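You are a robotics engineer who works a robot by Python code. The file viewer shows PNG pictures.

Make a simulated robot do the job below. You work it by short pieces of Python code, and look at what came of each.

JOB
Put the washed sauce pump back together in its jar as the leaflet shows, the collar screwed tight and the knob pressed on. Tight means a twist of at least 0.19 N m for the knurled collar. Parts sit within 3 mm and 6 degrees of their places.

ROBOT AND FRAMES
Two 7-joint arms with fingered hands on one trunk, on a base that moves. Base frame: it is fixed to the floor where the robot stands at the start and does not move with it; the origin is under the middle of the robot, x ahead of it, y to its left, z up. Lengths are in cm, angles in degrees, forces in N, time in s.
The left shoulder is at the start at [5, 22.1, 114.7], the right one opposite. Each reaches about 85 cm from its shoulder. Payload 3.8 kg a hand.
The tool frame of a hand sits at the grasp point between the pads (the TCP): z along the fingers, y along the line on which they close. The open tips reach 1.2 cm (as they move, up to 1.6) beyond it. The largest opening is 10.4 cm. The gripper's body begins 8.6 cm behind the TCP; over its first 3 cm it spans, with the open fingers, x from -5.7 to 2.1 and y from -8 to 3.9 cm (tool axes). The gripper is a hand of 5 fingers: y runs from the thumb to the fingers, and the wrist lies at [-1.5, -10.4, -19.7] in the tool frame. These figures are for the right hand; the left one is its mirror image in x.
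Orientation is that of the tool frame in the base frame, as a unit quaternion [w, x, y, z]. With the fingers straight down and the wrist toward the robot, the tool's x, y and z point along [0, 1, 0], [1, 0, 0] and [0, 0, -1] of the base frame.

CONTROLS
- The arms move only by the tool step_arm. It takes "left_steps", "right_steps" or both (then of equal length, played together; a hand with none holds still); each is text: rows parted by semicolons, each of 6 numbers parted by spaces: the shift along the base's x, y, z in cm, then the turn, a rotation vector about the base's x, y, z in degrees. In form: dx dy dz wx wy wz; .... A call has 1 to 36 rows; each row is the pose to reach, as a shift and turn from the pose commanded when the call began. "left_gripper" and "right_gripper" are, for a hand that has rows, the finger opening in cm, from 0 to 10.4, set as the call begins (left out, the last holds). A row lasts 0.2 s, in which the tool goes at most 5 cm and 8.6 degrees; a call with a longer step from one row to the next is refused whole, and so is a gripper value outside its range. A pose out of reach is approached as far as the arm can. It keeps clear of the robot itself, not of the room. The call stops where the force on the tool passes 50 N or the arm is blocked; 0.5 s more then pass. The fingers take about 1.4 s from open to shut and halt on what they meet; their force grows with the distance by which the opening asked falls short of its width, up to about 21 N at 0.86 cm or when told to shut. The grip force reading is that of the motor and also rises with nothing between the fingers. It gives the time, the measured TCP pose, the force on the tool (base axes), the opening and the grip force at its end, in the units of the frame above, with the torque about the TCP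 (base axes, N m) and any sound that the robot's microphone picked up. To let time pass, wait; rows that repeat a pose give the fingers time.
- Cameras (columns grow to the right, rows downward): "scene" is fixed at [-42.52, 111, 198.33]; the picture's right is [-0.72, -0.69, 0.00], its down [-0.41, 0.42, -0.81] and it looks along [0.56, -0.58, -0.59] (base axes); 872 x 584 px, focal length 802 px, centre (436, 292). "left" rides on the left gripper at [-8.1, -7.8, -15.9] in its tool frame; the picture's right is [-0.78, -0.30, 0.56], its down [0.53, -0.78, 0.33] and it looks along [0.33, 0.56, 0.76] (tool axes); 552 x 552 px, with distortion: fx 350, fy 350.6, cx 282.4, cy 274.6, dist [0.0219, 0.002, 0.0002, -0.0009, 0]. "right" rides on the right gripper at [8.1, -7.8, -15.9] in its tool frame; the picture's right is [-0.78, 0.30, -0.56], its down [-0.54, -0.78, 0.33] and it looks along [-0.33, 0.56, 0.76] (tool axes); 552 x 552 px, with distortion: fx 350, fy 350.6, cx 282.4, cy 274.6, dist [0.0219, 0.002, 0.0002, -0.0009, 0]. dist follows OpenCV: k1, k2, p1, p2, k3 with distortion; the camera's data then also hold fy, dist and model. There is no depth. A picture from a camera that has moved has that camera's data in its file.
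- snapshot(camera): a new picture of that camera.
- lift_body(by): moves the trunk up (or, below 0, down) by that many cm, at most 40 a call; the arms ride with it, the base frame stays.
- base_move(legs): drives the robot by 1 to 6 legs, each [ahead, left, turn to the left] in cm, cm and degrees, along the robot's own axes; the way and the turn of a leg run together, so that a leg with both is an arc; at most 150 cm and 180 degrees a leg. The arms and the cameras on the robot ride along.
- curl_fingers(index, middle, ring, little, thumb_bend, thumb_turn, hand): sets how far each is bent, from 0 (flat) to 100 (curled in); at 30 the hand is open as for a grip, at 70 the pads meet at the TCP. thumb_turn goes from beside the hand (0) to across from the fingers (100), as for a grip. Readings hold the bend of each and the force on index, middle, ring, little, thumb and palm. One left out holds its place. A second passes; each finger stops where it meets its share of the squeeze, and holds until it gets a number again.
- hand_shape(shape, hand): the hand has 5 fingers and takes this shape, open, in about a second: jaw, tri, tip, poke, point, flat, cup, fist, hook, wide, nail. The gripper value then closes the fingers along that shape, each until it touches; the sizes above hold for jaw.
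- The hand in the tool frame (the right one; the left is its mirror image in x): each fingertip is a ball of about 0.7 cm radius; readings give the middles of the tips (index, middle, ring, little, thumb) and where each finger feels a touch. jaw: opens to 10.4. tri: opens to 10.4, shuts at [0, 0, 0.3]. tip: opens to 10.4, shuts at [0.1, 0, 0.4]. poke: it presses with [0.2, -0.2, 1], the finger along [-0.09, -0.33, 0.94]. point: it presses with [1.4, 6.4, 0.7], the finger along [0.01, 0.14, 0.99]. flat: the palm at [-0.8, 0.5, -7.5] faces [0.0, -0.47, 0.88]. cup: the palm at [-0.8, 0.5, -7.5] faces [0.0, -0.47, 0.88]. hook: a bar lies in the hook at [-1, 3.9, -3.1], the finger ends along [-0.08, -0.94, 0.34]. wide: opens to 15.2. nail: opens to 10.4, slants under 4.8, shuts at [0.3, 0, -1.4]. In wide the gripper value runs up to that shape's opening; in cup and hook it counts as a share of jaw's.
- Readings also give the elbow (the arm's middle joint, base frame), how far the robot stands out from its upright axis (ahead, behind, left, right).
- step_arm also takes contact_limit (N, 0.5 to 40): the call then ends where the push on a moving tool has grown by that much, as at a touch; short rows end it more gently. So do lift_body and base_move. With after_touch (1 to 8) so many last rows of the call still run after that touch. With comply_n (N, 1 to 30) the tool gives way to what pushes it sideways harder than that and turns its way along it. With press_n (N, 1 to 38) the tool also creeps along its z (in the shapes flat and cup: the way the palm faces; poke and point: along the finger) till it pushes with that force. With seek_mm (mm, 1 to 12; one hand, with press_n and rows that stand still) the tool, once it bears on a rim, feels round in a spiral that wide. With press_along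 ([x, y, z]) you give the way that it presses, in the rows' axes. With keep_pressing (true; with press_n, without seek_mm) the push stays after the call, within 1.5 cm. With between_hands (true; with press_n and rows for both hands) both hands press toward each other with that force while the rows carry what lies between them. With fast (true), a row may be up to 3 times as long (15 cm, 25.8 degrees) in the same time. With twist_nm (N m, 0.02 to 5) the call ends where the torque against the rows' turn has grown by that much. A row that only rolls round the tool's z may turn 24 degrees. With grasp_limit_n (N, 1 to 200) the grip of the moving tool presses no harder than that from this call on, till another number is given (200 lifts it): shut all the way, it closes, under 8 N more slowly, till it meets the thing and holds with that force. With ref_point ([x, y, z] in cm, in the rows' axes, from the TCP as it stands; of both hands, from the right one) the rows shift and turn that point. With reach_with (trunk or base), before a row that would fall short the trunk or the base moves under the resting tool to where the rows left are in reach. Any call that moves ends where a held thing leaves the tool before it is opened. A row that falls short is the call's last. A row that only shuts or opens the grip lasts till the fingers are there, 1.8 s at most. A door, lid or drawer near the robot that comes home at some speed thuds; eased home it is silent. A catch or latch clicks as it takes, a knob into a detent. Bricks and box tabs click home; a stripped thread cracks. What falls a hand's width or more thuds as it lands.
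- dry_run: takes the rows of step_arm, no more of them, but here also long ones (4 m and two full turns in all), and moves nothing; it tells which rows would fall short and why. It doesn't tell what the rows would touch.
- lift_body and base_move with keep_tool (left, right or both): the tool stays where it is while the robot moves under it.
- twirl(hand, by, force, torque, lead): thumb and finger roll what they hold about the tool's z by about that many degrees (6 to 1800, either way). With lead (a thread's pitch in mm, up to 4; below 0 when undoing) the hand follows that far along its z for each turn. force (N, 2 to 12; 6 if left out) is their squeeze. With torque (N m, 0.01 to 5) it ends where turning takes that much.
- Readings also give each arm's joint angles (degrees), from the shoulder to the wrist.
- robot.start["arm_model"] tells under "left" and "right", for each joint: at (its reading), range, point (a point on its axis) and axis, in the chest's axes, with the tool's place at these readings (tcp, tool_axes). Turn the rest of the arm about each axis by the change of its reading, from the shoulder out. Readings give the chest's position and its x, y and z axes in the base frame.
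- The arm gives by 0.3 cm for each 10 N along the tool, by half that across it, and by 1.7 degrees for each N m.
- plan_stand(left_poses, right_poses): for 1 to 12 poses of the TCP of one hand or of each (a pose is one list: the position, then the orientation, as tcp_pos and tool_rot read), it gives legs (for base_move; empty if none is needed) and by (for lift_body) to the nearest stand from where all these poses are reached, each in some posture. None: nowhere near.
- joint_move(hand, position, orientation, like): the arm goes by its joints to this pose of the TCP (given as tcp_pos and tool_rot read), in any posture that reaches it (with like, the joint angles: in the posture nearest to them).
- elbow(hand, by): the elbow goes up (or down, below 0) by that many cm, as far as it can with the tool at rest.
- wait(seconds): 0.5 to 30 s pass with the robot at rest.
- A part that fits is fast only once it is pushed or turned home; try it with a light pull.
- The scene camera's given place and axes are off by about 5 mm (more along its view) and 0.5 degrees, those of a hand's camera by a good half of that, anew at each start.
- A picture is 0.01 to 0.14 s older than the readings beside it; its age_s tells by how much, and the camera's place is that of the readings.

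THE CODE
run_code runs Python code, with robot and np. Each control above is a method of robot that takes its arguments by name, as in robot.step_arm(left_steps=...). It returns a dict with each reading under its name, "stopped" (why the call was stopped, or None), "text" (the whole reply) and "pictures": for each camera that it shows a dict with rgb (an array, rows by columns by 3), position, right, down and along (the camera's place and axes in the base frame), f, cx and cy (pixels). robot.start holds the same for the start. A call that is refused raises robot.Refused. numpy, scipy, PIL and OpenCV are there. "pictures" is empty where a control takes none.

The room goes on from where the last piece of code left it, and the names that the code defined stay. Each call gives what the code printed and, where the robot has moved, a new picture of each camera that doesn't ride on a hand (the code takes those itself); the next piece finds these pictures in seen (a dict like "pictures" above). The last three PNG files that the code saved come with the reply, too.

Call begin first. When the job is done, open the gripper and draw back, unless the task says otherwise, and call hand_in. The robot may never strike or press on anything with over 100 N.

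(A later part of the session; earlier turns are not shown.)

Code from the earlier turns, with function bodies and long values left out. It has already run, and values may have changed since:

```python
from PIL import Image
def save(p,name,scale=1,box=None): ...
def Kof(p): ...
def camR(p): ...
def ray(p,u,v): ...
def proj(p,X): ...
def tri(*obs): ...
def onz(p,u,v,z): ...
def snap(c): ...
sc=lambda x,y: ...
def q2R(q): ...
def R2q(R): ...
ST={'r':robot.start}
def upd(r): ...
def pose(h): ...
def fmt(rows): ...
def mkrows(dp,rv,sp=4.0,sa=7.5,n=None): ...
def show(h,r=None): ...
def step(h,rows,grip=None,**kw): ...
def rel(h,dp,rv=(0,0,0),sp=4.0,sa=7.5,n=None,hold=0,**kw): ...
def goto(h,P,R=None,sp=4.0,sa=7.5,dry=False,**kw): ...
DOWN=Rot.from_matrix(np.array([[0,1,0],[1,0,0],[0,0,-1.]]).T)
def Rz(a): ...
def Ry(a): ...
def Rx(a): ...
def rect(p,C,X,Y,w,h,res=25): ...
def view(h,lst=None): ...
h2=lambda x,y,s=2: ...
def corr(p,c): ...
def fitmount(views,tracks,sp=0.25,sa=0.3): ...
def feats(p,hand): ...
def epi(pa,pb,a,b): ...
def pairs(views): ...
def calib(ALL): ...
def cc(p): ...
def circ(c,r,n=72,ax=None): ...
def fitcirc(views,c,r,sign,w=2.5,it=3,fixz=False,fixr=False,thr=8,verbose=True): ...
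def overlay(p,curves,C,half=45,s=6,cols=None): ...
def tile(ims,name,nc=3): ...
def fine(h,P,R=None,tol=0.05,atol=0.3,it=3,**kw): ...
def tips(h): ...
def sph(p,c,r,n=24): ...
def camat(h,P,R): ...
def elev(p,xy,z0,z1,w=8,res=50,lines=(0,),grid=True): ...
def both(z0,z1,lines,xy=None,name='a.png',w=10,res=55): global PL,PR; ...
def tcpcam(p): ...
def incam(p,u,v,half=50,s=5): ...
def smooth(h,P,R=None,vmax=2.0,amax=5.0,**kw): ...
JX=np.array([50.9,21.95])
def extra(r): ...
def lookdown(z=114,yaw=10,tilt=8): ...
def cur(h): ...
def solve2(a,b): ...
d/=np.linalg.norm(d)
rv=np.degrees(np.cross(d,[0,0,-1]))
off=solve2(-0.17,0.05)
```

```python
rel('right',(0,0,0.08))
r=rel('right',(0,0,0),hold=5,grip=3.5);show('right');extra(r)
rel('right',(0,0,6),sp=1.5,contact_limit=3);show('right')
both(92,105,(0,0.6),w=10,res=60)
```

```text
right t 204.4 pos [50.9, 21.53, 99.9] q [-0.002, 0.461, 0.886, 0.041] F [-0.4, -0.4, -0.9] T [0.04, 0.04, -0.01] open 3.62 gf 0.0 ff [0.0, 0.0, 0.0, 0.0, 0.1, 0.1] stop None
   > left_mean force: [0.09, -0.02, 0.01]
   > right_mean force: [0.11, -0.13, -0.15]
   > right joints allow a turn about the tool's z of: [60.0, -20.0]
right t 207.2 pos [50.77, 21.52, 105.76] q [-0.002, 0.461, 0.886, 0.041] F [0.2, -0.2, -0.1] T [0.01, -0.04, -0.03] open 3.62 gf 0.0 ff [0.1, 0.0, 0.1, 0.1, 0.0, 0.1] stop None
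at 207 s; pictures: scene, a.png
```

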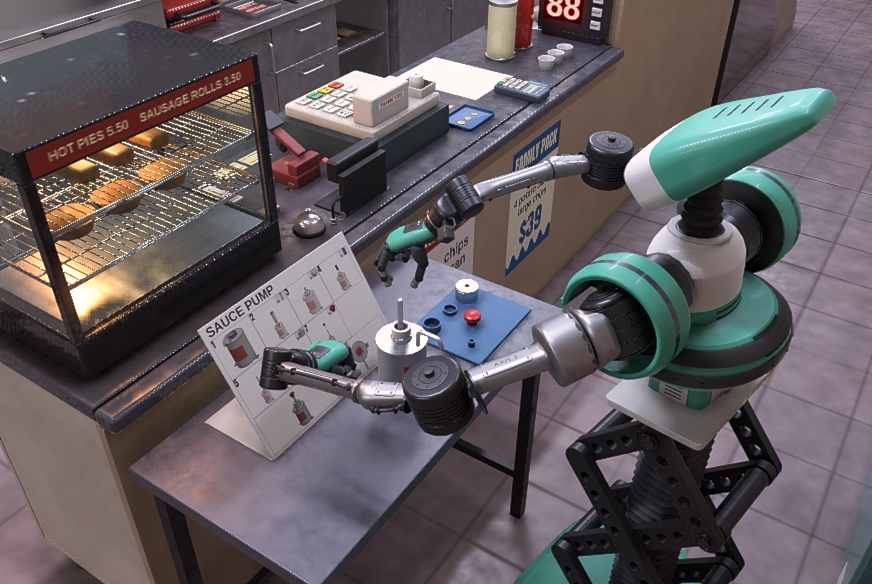

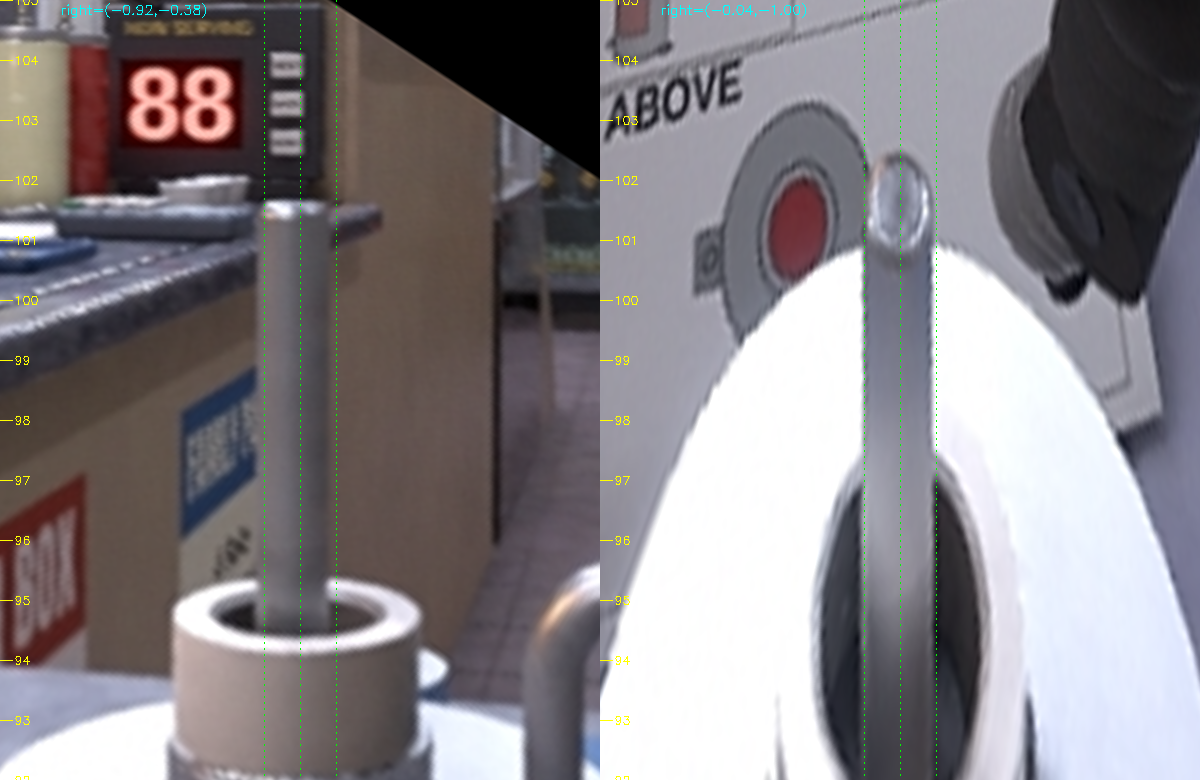

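```python
RC=Rz(5)*DOWN
goto('right',(56,2,104),RC,grip=7.6)
goto('right',(61.55,-11.25,90),RC);show('right');print(ST['r']['right_joint angles'])
C1=cc(view('right'))
x=fitcirc([C1],(61.55,-11.25,82.5),2.75,-1,fixr=True,w=5);x=fitcirc([C1],(61.55,-11.25,82.5),2.75,-1,fixz=True,w=5);x=fitcirc([C1],(61.55,-11.25,82.5),.67,1,fixz=True,w=4)
CX=np.array([61.55,-11.25,0])
cv=[circ(CX+[0,0,82.5],2.75,48),circ(CX+[0,0,78.6],2.75,48),circ(CX+[0,0,82.5],.67,18)]
Image.fromarray(overlay(C1,cv,CX+[0,0,82],90,5)).save('a.png')
```

```text
right t 210.4 pos [61.74, -11.32, 90.1] q [-0.001, 0.675, 0.737, 0.0] F [0.2, 0.2, 0.6] T [-0.04, 0.04, -0.02] open 7.39 gf 0.0 ff [0.0, 0.0, 0.0, 0.1, 0.0, 0.0] stop None
[88.5, 33.5, -102.6, 82.1, -125.5, 50.6, -119.4]
circle [ 61.5  -11.19  82.78   2.75] n [72] med 0.09
circle [ 61.6  -11.27  82.5    2.78] n [72] med 0.09
circle [ 61.6  -11.27  82.5    0.69] n [72] med 0.1
at 210 s; pictures: scene, a.png
```

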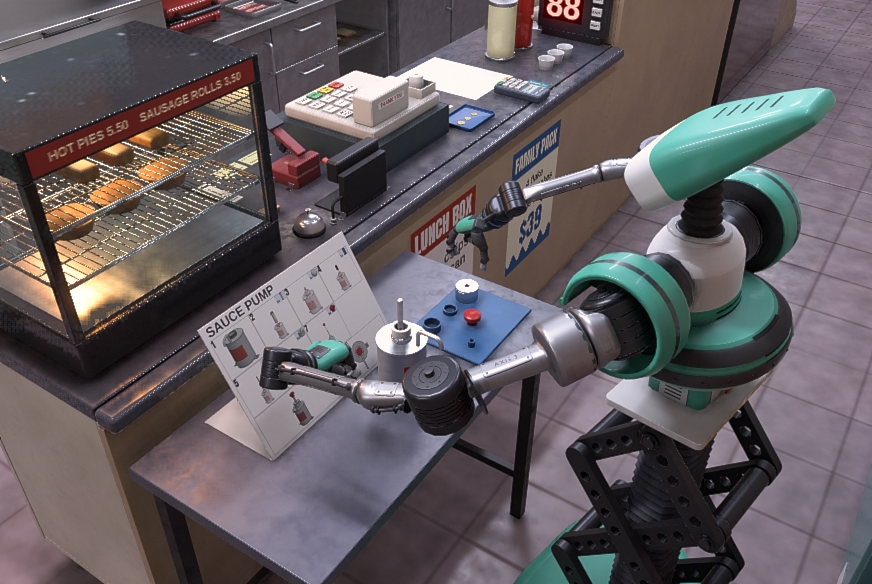

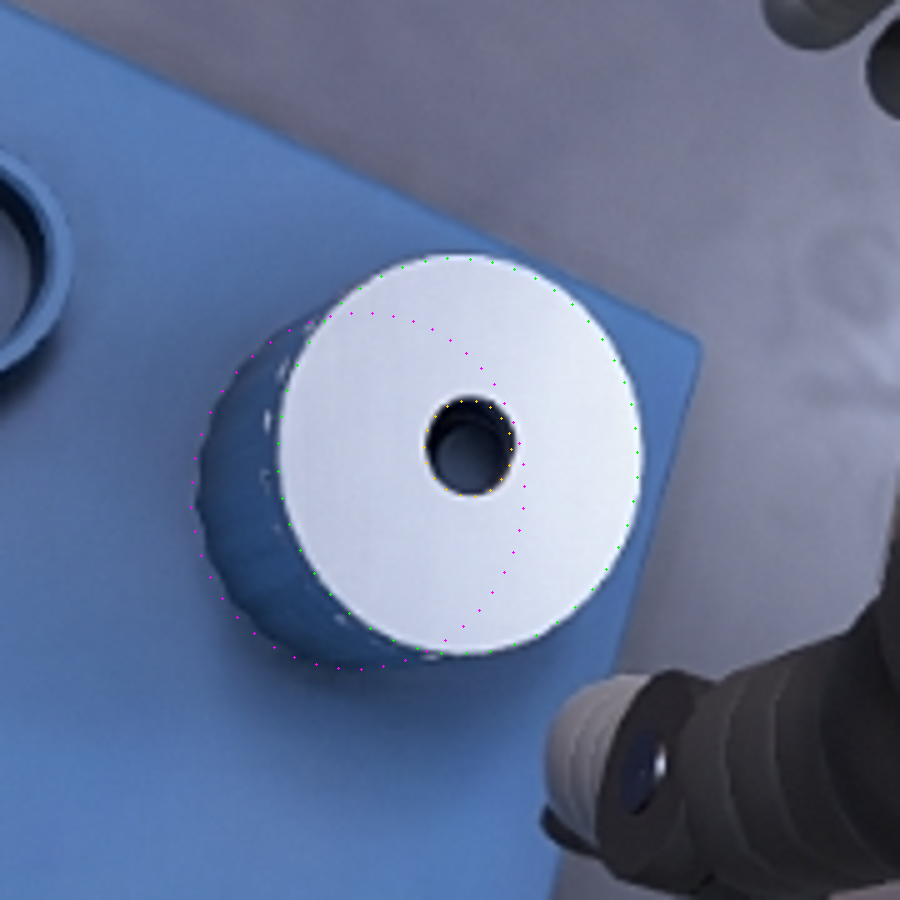

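```python
rel('right',np.array([61.58,-11.25,81.95])-cur('right'),sp=1.2,contact_limit=3,hold=1);show('right');print(cur('right'))
C2=cc(view('right'))
x=fitcirc([C2],(61.55,-11.25,82.55),.68,1,fixz=True,w=5);print('hole in tool',RC.inv().apply(x[:3]-tcpcam(view('right'))))
```

```text
right t 214.2 pos [61.49, -11.06, 82.1] q [-0.001, 0.676, 0.737, 0.0] F [0.1, 0.3, -0.1] T [0.03, 0.01, 0.01] open 7.39 gf 0.0 ff [0.0, 0.0, 0.0, 0.0, 0.1, 0.0] stop None
[ 61.52 -11.06  82.07]
circle [ 61.66 -11.17  82.55   0.68] n [72] med 0.19
hole in tool [-0.12  0.11 -0.5 ]
at 214 s; pictures: scene
```

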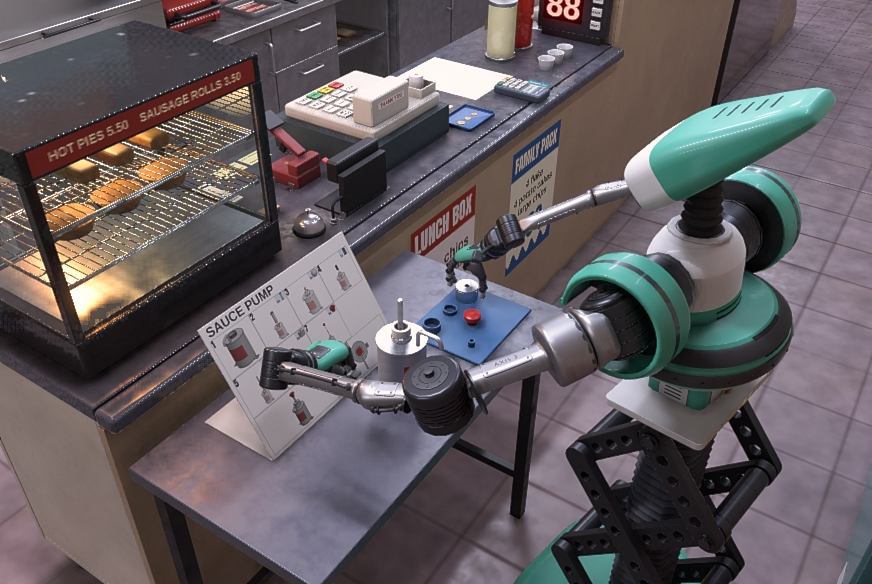

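```python
rel('right',(0.08,-0.12,-0.05))
r=rel('right',(0,0,0),hold=5,grip=0,grasp_limit_n=7);show('right');print(r['right_fingertips'])
r=rel('right',(0,0,0),hold=3,grip=0,grasp_limit_n=12);show('right');print(r['right_fingertips']);extra(r)
C3=cc(view('right'))
r=rel('right',(0,0,2),sp=0.5,hold=3,contact_limit=5);show('right');extra(r)
C4=cc(view('right'))
tile([incam(p,270,340,90,3) for p in (C2,C3,C4)],'a.png',3)
```

```text
right t 217.0 pos [61.49, -11.18, 81.99] q [-0.001, 0.676, 0.737, 0.0] F [0.2, -1.1, -0.9] T [0.01, 0.02, 0.0] open 4.97 gf 6.6 ff [3.0, 3.5, 0.1, 0.0, 6.6, 0.0] stop None
[[0.83, 3.23, 0.42], [-0.88, 3.24, 0.38], [-2.49, -0.58, -6.46], [-3.66, -0.59, -6.86], [0.0, -3.25, 0.27]]
right t 217.9 pos [61.48, -11.17, 81.99] q [-0.001, 0.675, 0.737, 0.0] F [0.3, 0.9, -0.2] T [0.03, -0.02, -0.01] open 4.83 gf 12.2 ff [5.5, 6.0, 0.0, 0.1, 11.4, 0.0] stop None
[[0.93, 3.17, 0.39], [-0.77, 3.19, 0.39], [-2.48, -0.35, -6.58], [-3.72, -0.56, -7.23], [-0.17, -3.37, 0.36]]
   > left_mean force: [-0.09, -0.12, -0.09]
   > right_mean force: [-0.08, -0.01, 0.09]
   > right_touch: [[0.76, 2.64, 0.37], [-0.73, 2.7, 0.32], -, -, [-0.16, -2.84, 0.29]]
   > right joints allow a turn about the tool's z of: [80.0, -20.0]
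right t 219.5 pos [61.55, -11.25, 84.01] q [-0.001, 0.676, 0.737, 0.0] F [-0.1, -0.1, -0.5] T [-0.03, -0.02, -0.01] open 4.83 gf 12.2 ff [5.5, 6.0, 0.0, 0.0, 11.4, 0.1] stop None
   > left_mean force: [0.08, -0.48, -0.18]
   > right_mean force: [0.23, 0.07, -0.43]
   > right_touch: [[0.8, 2.74, 0.43], [-0.81, 2.71, 0.47], -, -, [-0.12, -2.82, 0.31]]
   > right joints allow a turn about the tool's z of: [80.0, -20.0]
at 220 s; pictures: scene, a.png
```

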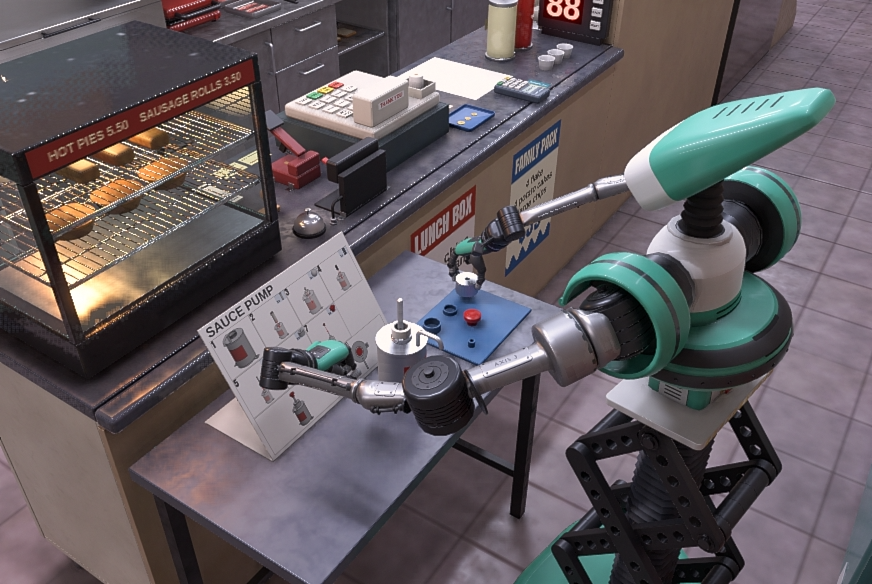

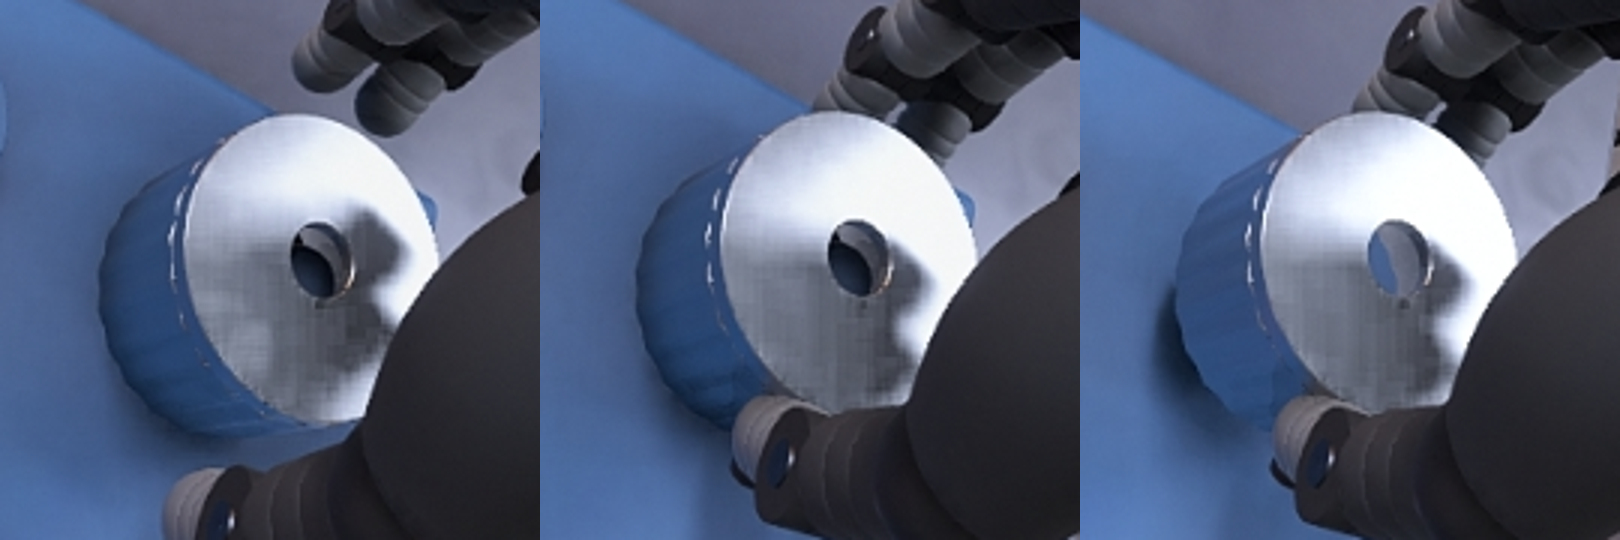

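```python
smooth('right',(59,-6,108),Rz(15)*DOWN,vmax=3.5);show('right')
RJ=Rz(52)*DOWN
smooth('right',(50.95,21.95,108),RJ,vmax=3);show('right')
rel('right',(0,0,-2.4),sp=0.7,contact_limit=2.5);show('right');print(ST['r']['right_joint angles'])
both(92,109,(0,0.6,2.75),w=10,res=55)
```

```text
right t 222.3 pos [59.06, -5.94, 108.12] q [0.004, 0.607, 0.795, 0.0] F [0.0, 0.2, -0.5] T [0.0, -0.03, 0.01] open 4.84 gf 11.5 ff [5.7, 6.0, 0.0, 0.0, 11.4, 0.0] stop None
right t 225.9 pos [50.86, 22.02, 108.0] q [-0.001, 0.326, 0.945, -0.001] F [-1.1, -0.7, -0.6] T [0.03, -0.02, -0.02] open 4.82 gf 11.6 ff [5.8, 5.0, 0.1, 0.0, 11.0, 0.0] stop None
right t 227.3 pos [50.91, 21.92, 105.62] q [-0.001, 0.326, 0.945, -0.001] F [0.9, 0.0, -0.7] T [0.04, -0.02, -0.01] open 4.81 gf 12.3 ff [5.7, 5.4, 0.0, 0.0, 11.2, 0.0] stop None
[97.5, -4.0, -89.6, 66.2, -99.6, 56.9, -157.9]
at 227 s; pictures: scene, a.png
```

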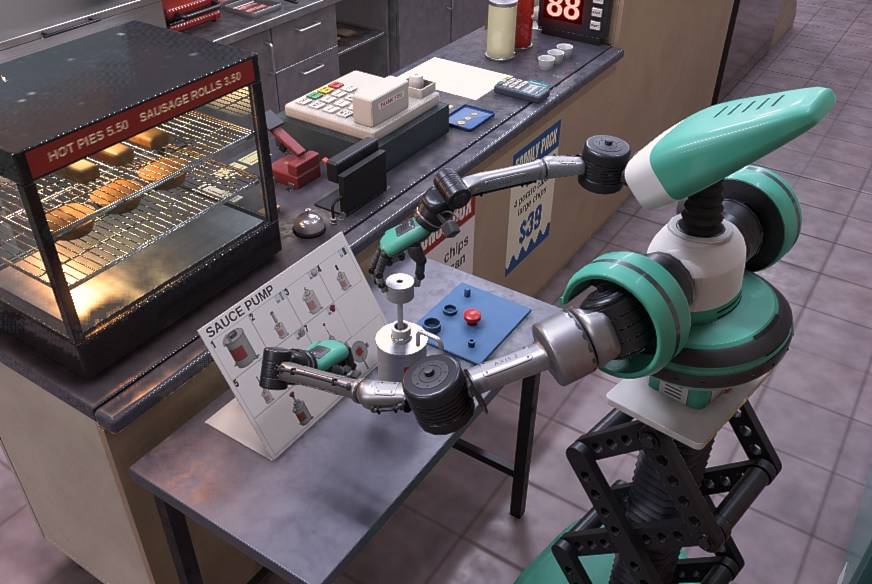

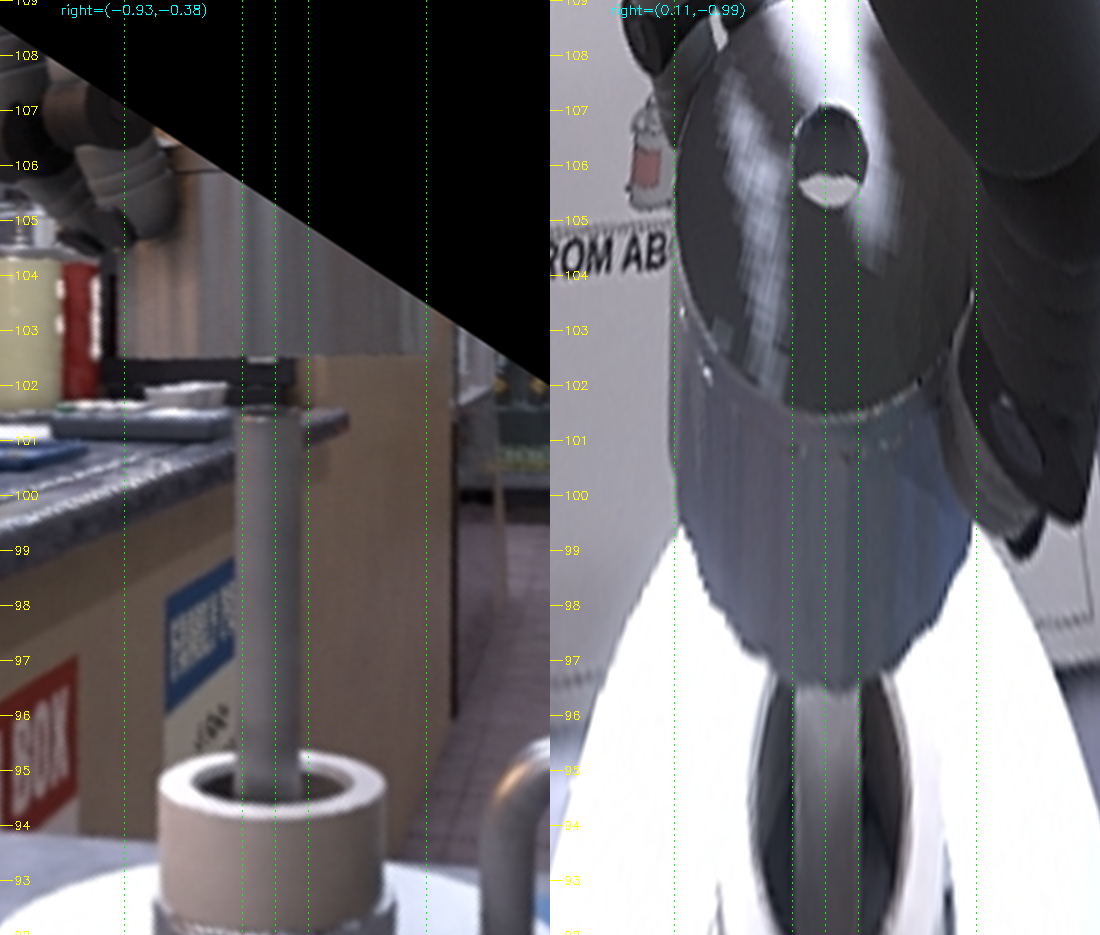

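```python
rel('right',(0.04,0.02,-3.5),sp=0.5,contact_limit=2.5,hold=2);show('right')
both(92,109,(0,0.6,2.75),w=10,res=55)
Image.fromarray(incam(PR,280,335,60,6)).save('b.png')
```

```text
right t 229.5 pos [50.94, 21.96, 102.04] q [-0.001, 0.326, 0.945, -0.001] F [0.6, -0.1, -1.0] T [-0.03, 0.0, -0.02] open 4.8 gf 11.8 ff [5.8, 5.4, 0.0, 0.1, 11.3, 0.1] stop None
at 230 s; pictures: scene, a.png, b.png
```

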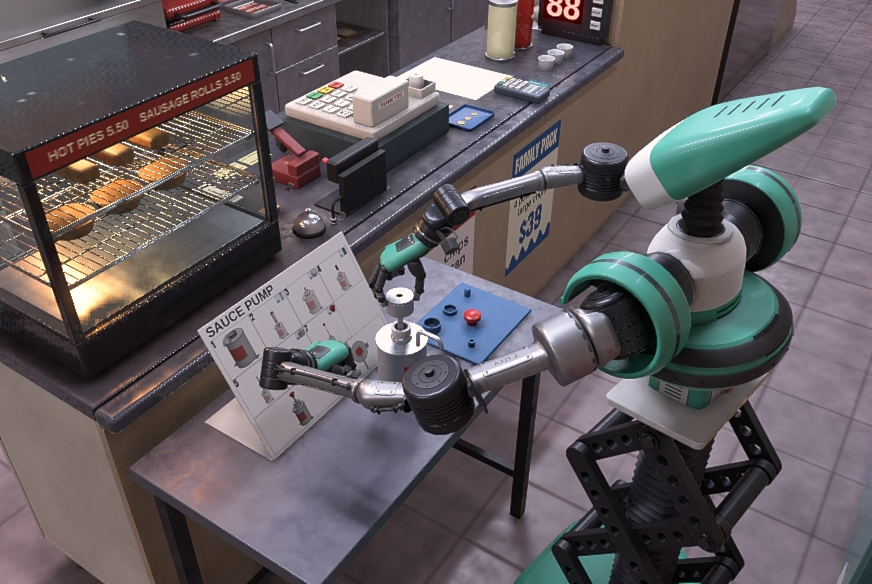

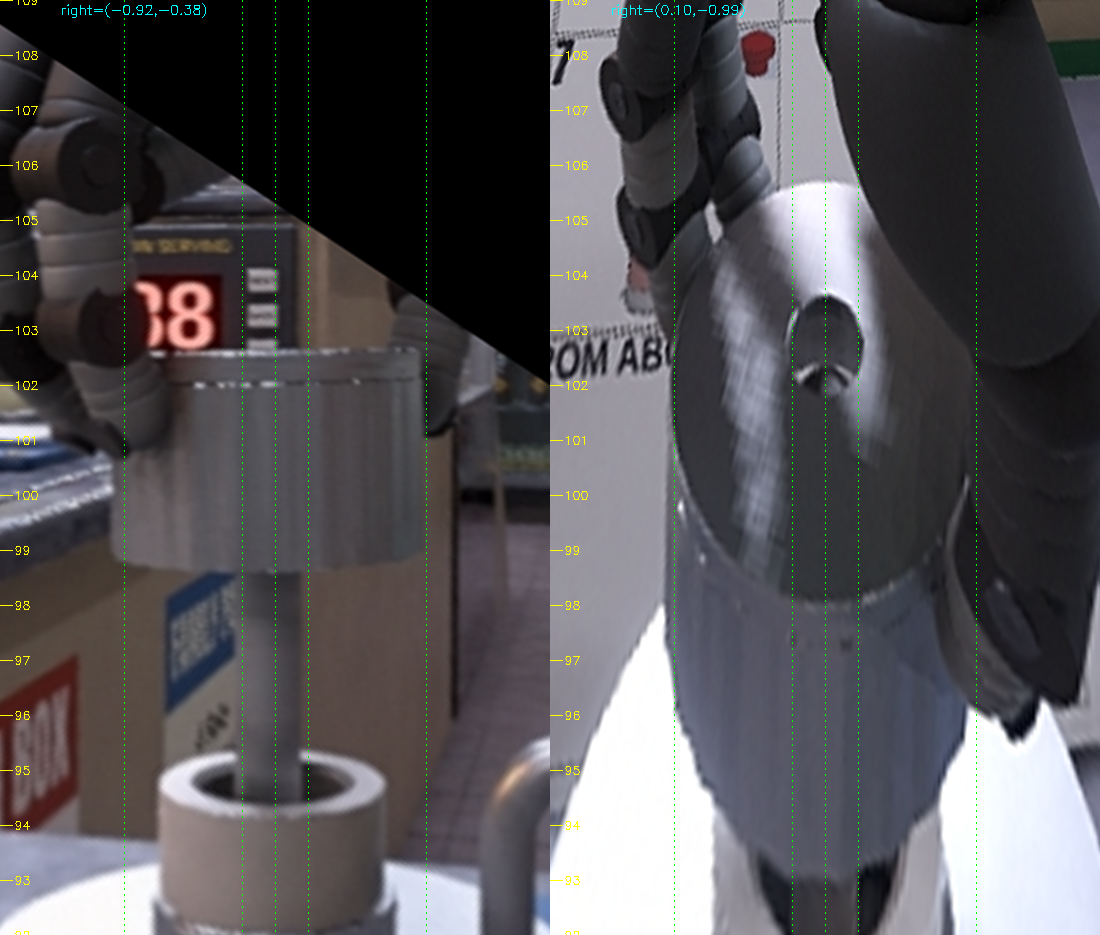

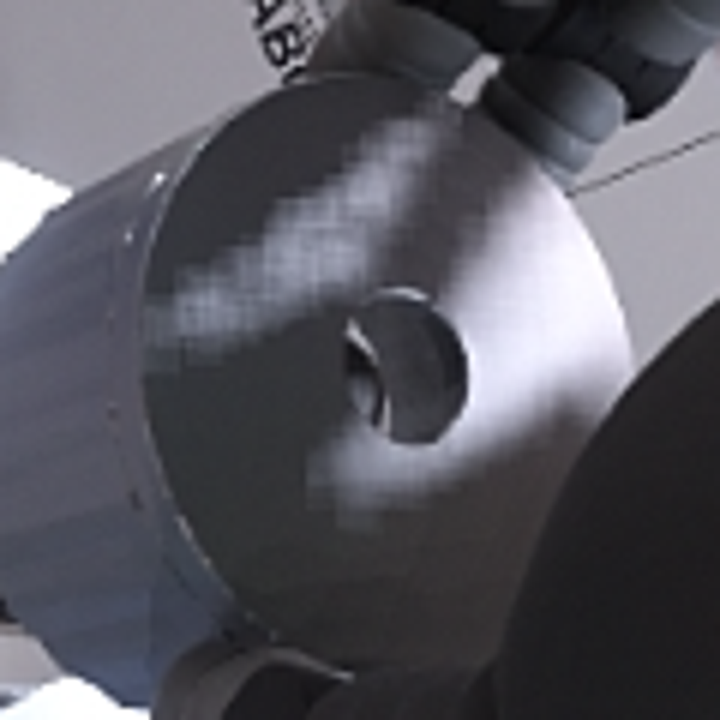

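```python
rel('right',(-0.03,-0.02,-3.7),sp=0.3,contact_limit=2.5,hold=2);show('right');extra(ST['r'])
both(90,105,(0,0.6,2.75),w=10,res=55)
```

```text
right t 232.7 pos [50.95, 21.93, 98.45] q [-0.001, 0.326, 0.945, -0.001] F [0.2, 0.2, -0.8] T [0.01, -0.03, 0.0] open 4.78 gf 12.6 ff [5.8, 5.3, 0.1, 0.1, 11.2, 0.0] stop None
   > left_mean force: [0.1, -0.08, -0.1]
   > right_mean force: [-0.01, -0.37, -0.6]
   > right_touch: [[0.73, 2.74, 0.33], [-0.91, 2.78, 0.36], -, -, [-0.16, -2.67, 0.32]]
   > right joints allow a turn about the tool's z of: [60.0, -10.0]
at 233 s; pictures: scene, a.png
```

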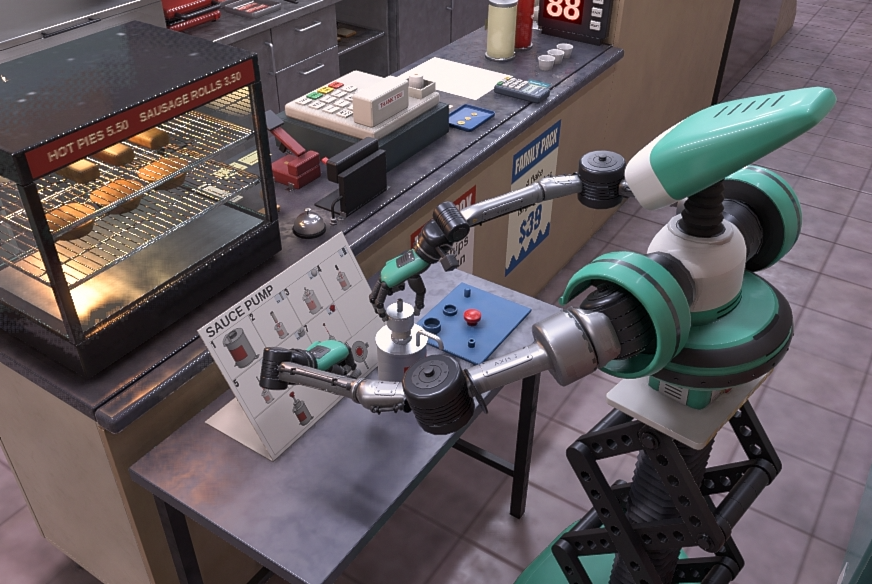

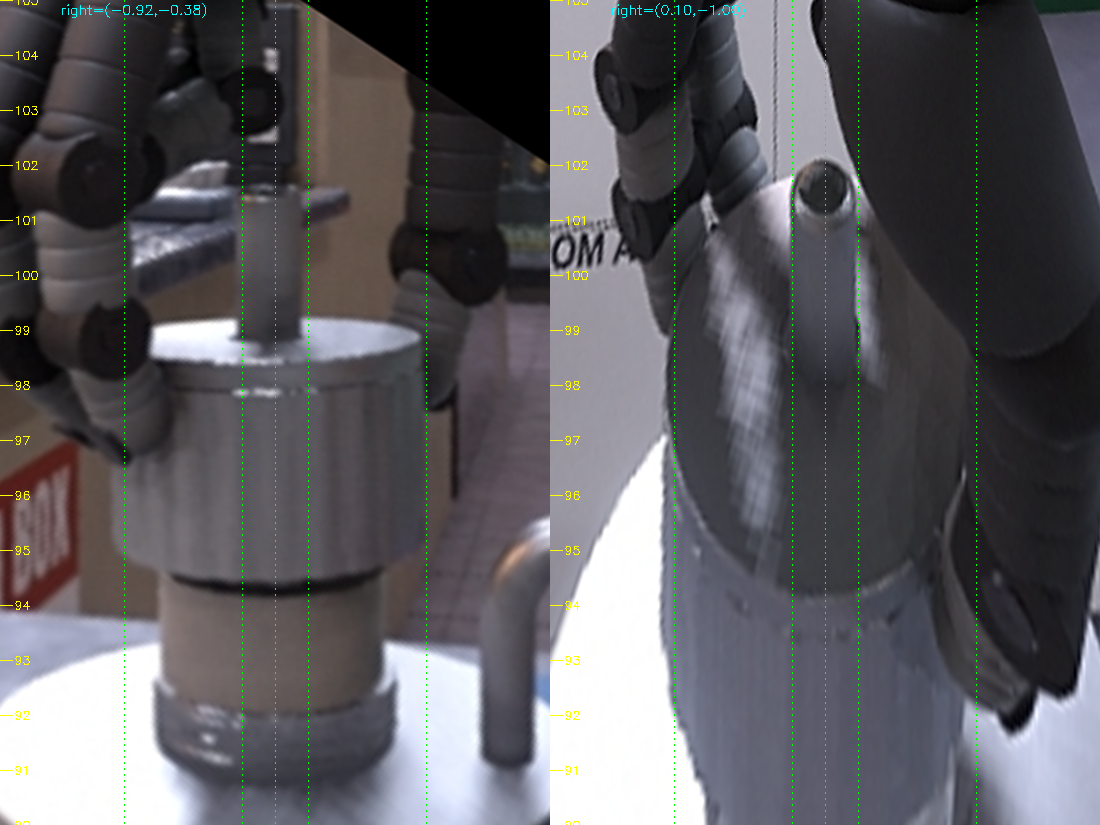

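```python
rel('right',(-0.13,-0.07,-0.2))
r=rel('right',(0,0,-3.4),sp=0.2,contact_limit=3);show('right')
r=upd(robot.wait(seconds=0.8));extra(r)
both(90,105,(0,0.6,2.75),w=10,res=55)
```

```text
right t 236.9 pos [50.73, 21.89, 95.77] q [-0.001, 0.326, 0.945, 0.0] F [0.8, -1.8, -0.3] T [0.08, -0.08, 0.02] open 4.72 gf 11.9 ff [6.2, 6.0, 0.1, 0.0, 12.0, 0.1] stop stopped in row 15 (right hand): the force on the tool changed by as much as was asked; the commanded pose now lies on the row's line, as far along as the tool got
   > left_mean force: [0.05, 0.17, 0.16]
   > right_mean force: [1.68, -1.85, -0.27]
   > right_touch: [[0.71, 2.7, 0.38], [-0.77, 2.73, 0.54], -, -, [-0.1, -2.76, 0.3]]
at 238 s; pictures: scene, a.png
```

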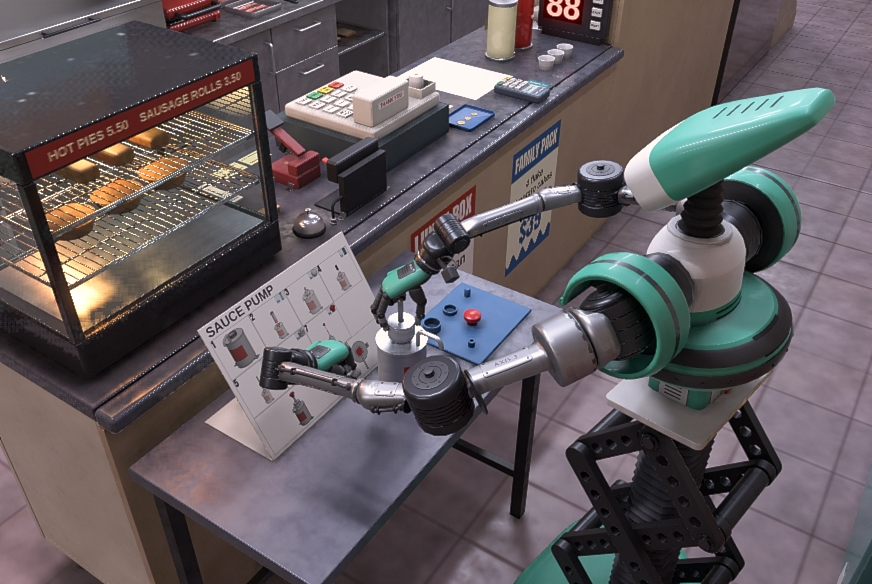

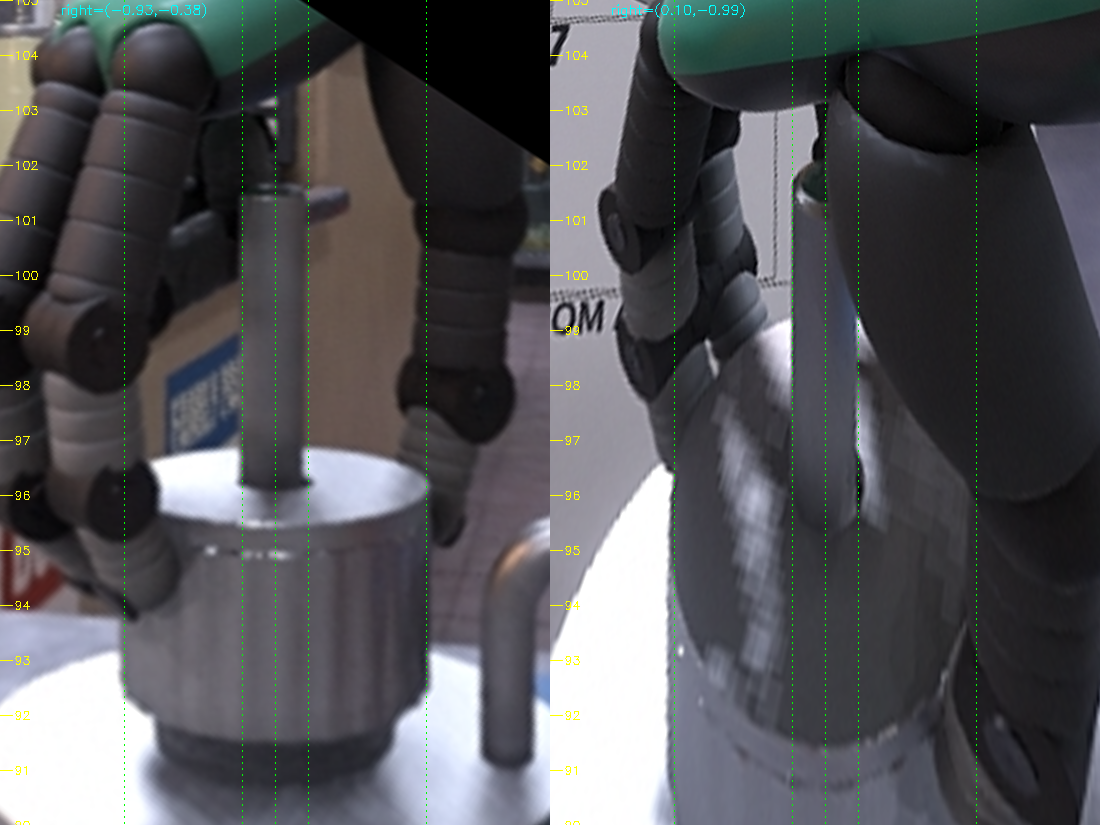

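```python
r=rel('right',(0.07,-0.08,0),hold=4);print(r['right_tcp_pos'],r['right_mean force'],r['right_wrist_torque'])
for i in range(3):
    r=rel('right',(0,0,-0.1),hold=4);print(r['right_tcp_pos'],r['right_mean force'],r['right_wrist_torque'])
    if r['right_mean force'][2]>1.5: break
both(90,105,(0,0.6,2.75),w=10,res=55)
```

```text
[50.73, 21.87, 95.76] [1.84, -0.16, 0.69] [0.06, -0.05, 0.04]
[50.73, 21.86, 95.74] [1.83, 0.91, 2.52] [0.08, -0.09, 0.06]
at 240 s; pictures: scene, a.png
```

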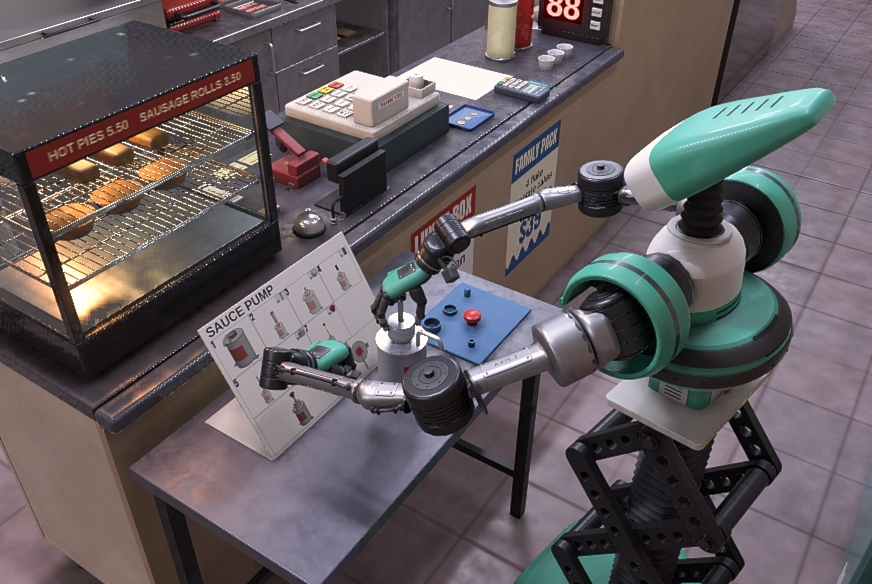

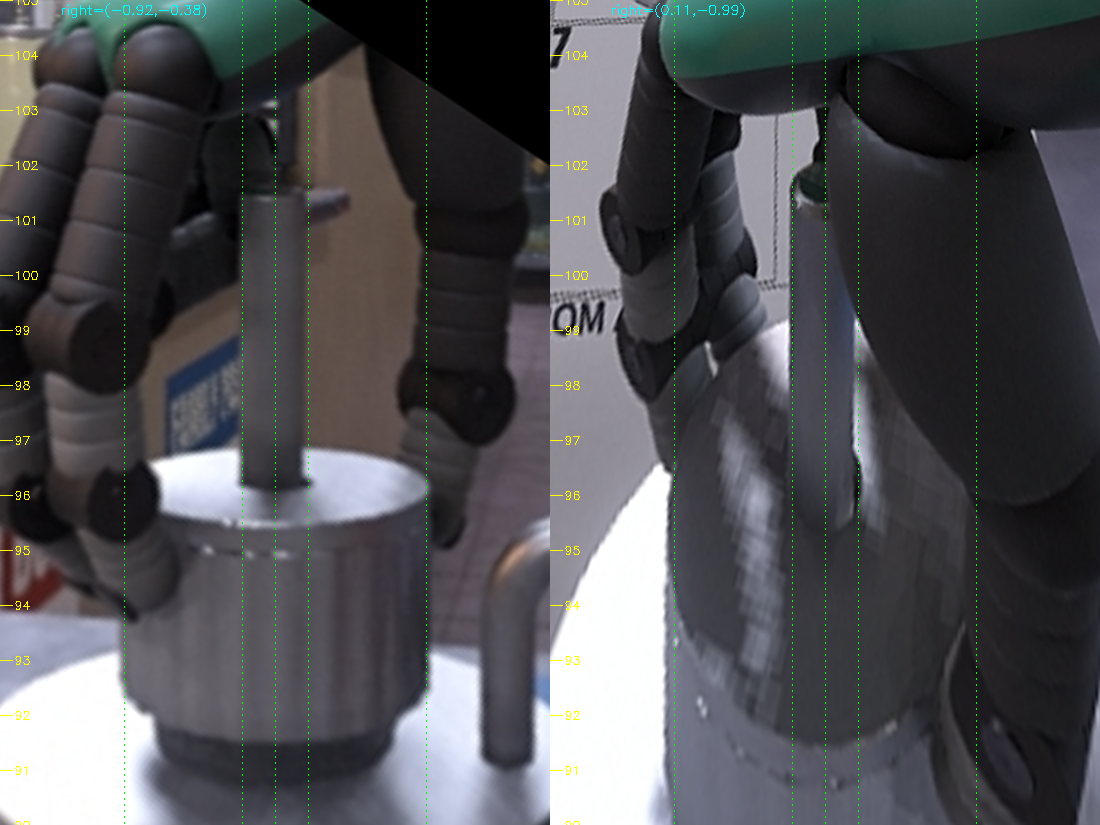

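```python
r=rel('right',(0.03,0.02,0),(0,0,-9),n=3,hold=3,twist_nm=0.15);show('right');extra(r)
r=rel('right',(0,0,0.08),hold=1)
r=rel('right',(0,0,0),hold=4,grip=6.6);show('right')
r=rel('right',(0,0,10),sp=1.5,contact_limit=3);show('right')
both(90,105,(0,0.6,2.75),w=10,res=55)
for yaw,tl,P in [(55,25,(48,5,92)),(65,25,(49,5,92)),(45,30,(47,5,92))]:
    R=Rx(tl)*Rz(yaw)*DOWN;c=camat('right',P,R);print(c['position'],proj(c,[(50.9,21.9,z) for z in (92,96,102,105)]).ravel())
    print(goto('right',P,R,dry=True).split('\n')[0])
```

```text
right t 241.2 pos [50.83, 21.85, 95.66] q [-0.001, 0.401, 0.916, 0.002] F [0.0, -1.3, 4.1] T [0.02, 0.01, 0.01] open 4.69 gf 12.1 ff [5.5, 6.4, 0.0, 0.0, 11.9, 0.0] stop None
   > left_mean force: [0.54, -0.04, -0.28]
   > right_mean force: [0.13, -0.42, 3.23]
   > right_touch: [[0.75, 2.69, 0.42], [-0.83, 2.75, 0.54], -, -, [-0.04, -2.66, 0.36]]
   > right joints allow a turn about the tool's z of: [50.0, -10.0]
right t 243.7 pos [50.84, 21.86, 95.62] q [-0.001, 0.401, 0.916, 0.001] F [0.3, -0.2, -1.0] T [-0.03, -0.02, -0.01] open 6.79 gf 0.0 ff [0.1, 0.1, 0.0, 0.0, 0.0, 0.1] stop None
right t 248.1 pos [50.74, 21.68, 105.67] q [-0.001, 0.401, 0.916, 0.001] F [-0.7, -0.5, 1.5] T [0.0, 0.02, -0.01] open 6.79 gf 0.0 ff [0.1, 0.0, 0.0, 0.0, 0.1, 0.0] stop None
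[ 36.89  -3.3  105.67] [225.28 176.33 241.54 132.97 271.74  51.84 290.41   1.25]
every row is in reach
[ 38.36  -5.02 104.87] [242.87 184.87 263.15 144.51 300.01  70.76 322.3   25.93]
right hand would fall short: row 5, 6 (row 5: joint 7 at its end (1 is at the shoulder); short by 1.8 cm and 3.0 degrees; another posture of the arm reaches the last pose; with reach_with the robot looks for a place from which the rows are in reach)
[ 35.76  -2.77 105.88] [202.4  183.82 211.39 138.38 228.    53.3  238.2    0.21]
every row is in reach
at 248 s; pictures: scene, a.png
```

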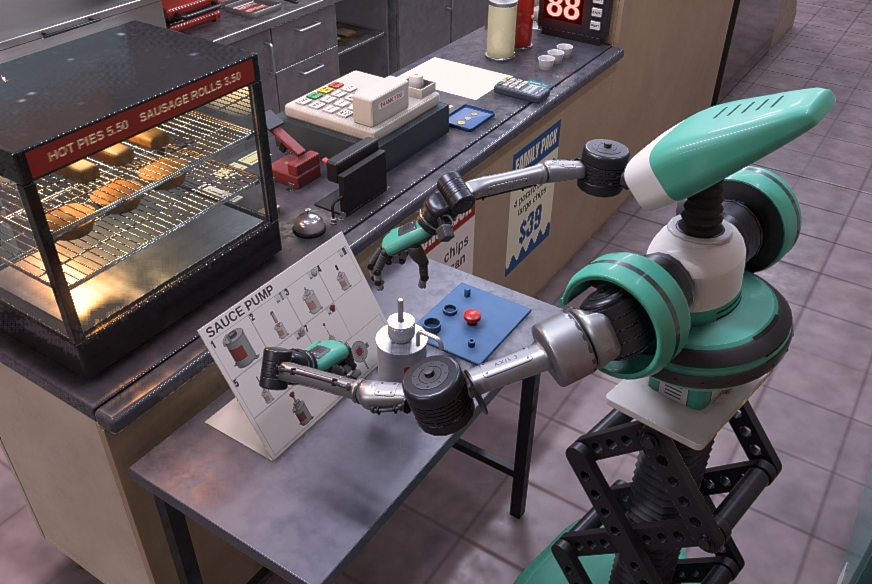

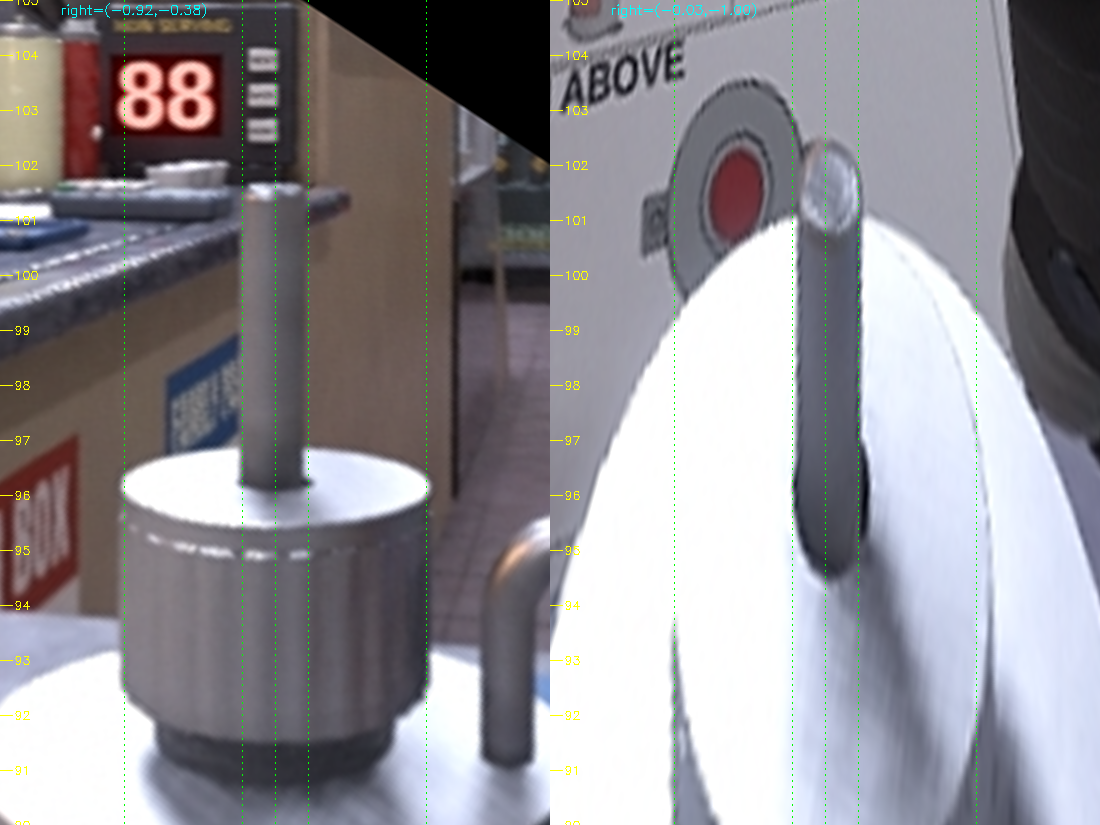

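```python
PLref=PL
ROR=Rx(25)*Rz(55)*DOWN;POR=np.array([49,4,91.5])
goto('right',(49,6,106),Rz(45)*DOWN)
upd(robot.hand_shape(shape='fist',hand='right'))
goto('right',POR+[0,0,5],ROR);goto('right',POR,ROR,contact_limit=5);show('right');print(ST['r']['right_joint angles'],ST['r']['right_elbow'])
W0=cc(view('right'))
goto('left',(48,38,108),Rz(-70)*DOWN);show('left')
upd(robot.hand_shape(shape='tri',hand='left'))
JX=np.array([50.85,21.88])
goto('left',np.r_[JX,106],Rz(-65)*DOWN,grip=7.0);show('left');print(ST['r']['left_joint angles'],ST['r']['left_elbow'],ST['r']['left_fingertips']);extra(ST['r'])
for a in (-22,-110,-125):
    print(a,goto('left',np.r_[JX,95],Rz(a)*DOWN,dry=True).split('\n')[0])
both(90,109,(0,0.6,2.75),w=12,res=45)
save(PR,'right.png',1.5);save(PL,'left.png',1.5)
```

```text
right t 253.5 pos [49.19, 4.36, 96.51] q [-0.062, 0.3, 0.933, 0.191] F [0.4, 0.3, 0.2] T [0.0, 0.01, -0.01] open 0.0 gf 0.0 ff [0.1, 0.0, 0.1, 0.0, 0.0, 0.1] stop None
[87.6, 40.5, -100.6, 101.4, -90.3, 19.6, -172.9] [26.78, -39.15, 118.9]
left t 254.9 pos [48.24, 38.17, 108.2] q [-0.001, 0.985, 0.174, -0.001] F [0.2, -0.6, 0.1] T [-0.02, 0.01, -0.01] open 9.61 gf 0.0 ff [0.0, 0.1, 0.0, 0.0, 0.0, 0.0] stop None
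left t 257.4 pos [50.78, 21.77, 105.96] q [0.003, 0.977, 0.213, 0.0] F [0.0, -0.4, -0.6] T [0.01, -0.01, 0.0] open 7.01 gf 0.1 ff [0.1, 0.0, 0.0, 0.1, 0.0, 0.0] stop None
[79.9, 61.9, -66.0, 95.9, 105.0, -70.8, -34.6] [19.1, 46.82, 119.11] [[-0.89, 4.18, 0.35], [0.9, 4.11, 0.4], [2.47, -0.74, -5.52], [3.6, -0.79, -6.16], [-0.01, -4.19, 0.32]]
   > left joints allow a turn about the tool's z of: [130.0, -210.0]
-22 every row is in reach
-110 every row is in reach
-125 every row is in reach
at 257 s; pictures: scene, a.png, right.png, left.png
```

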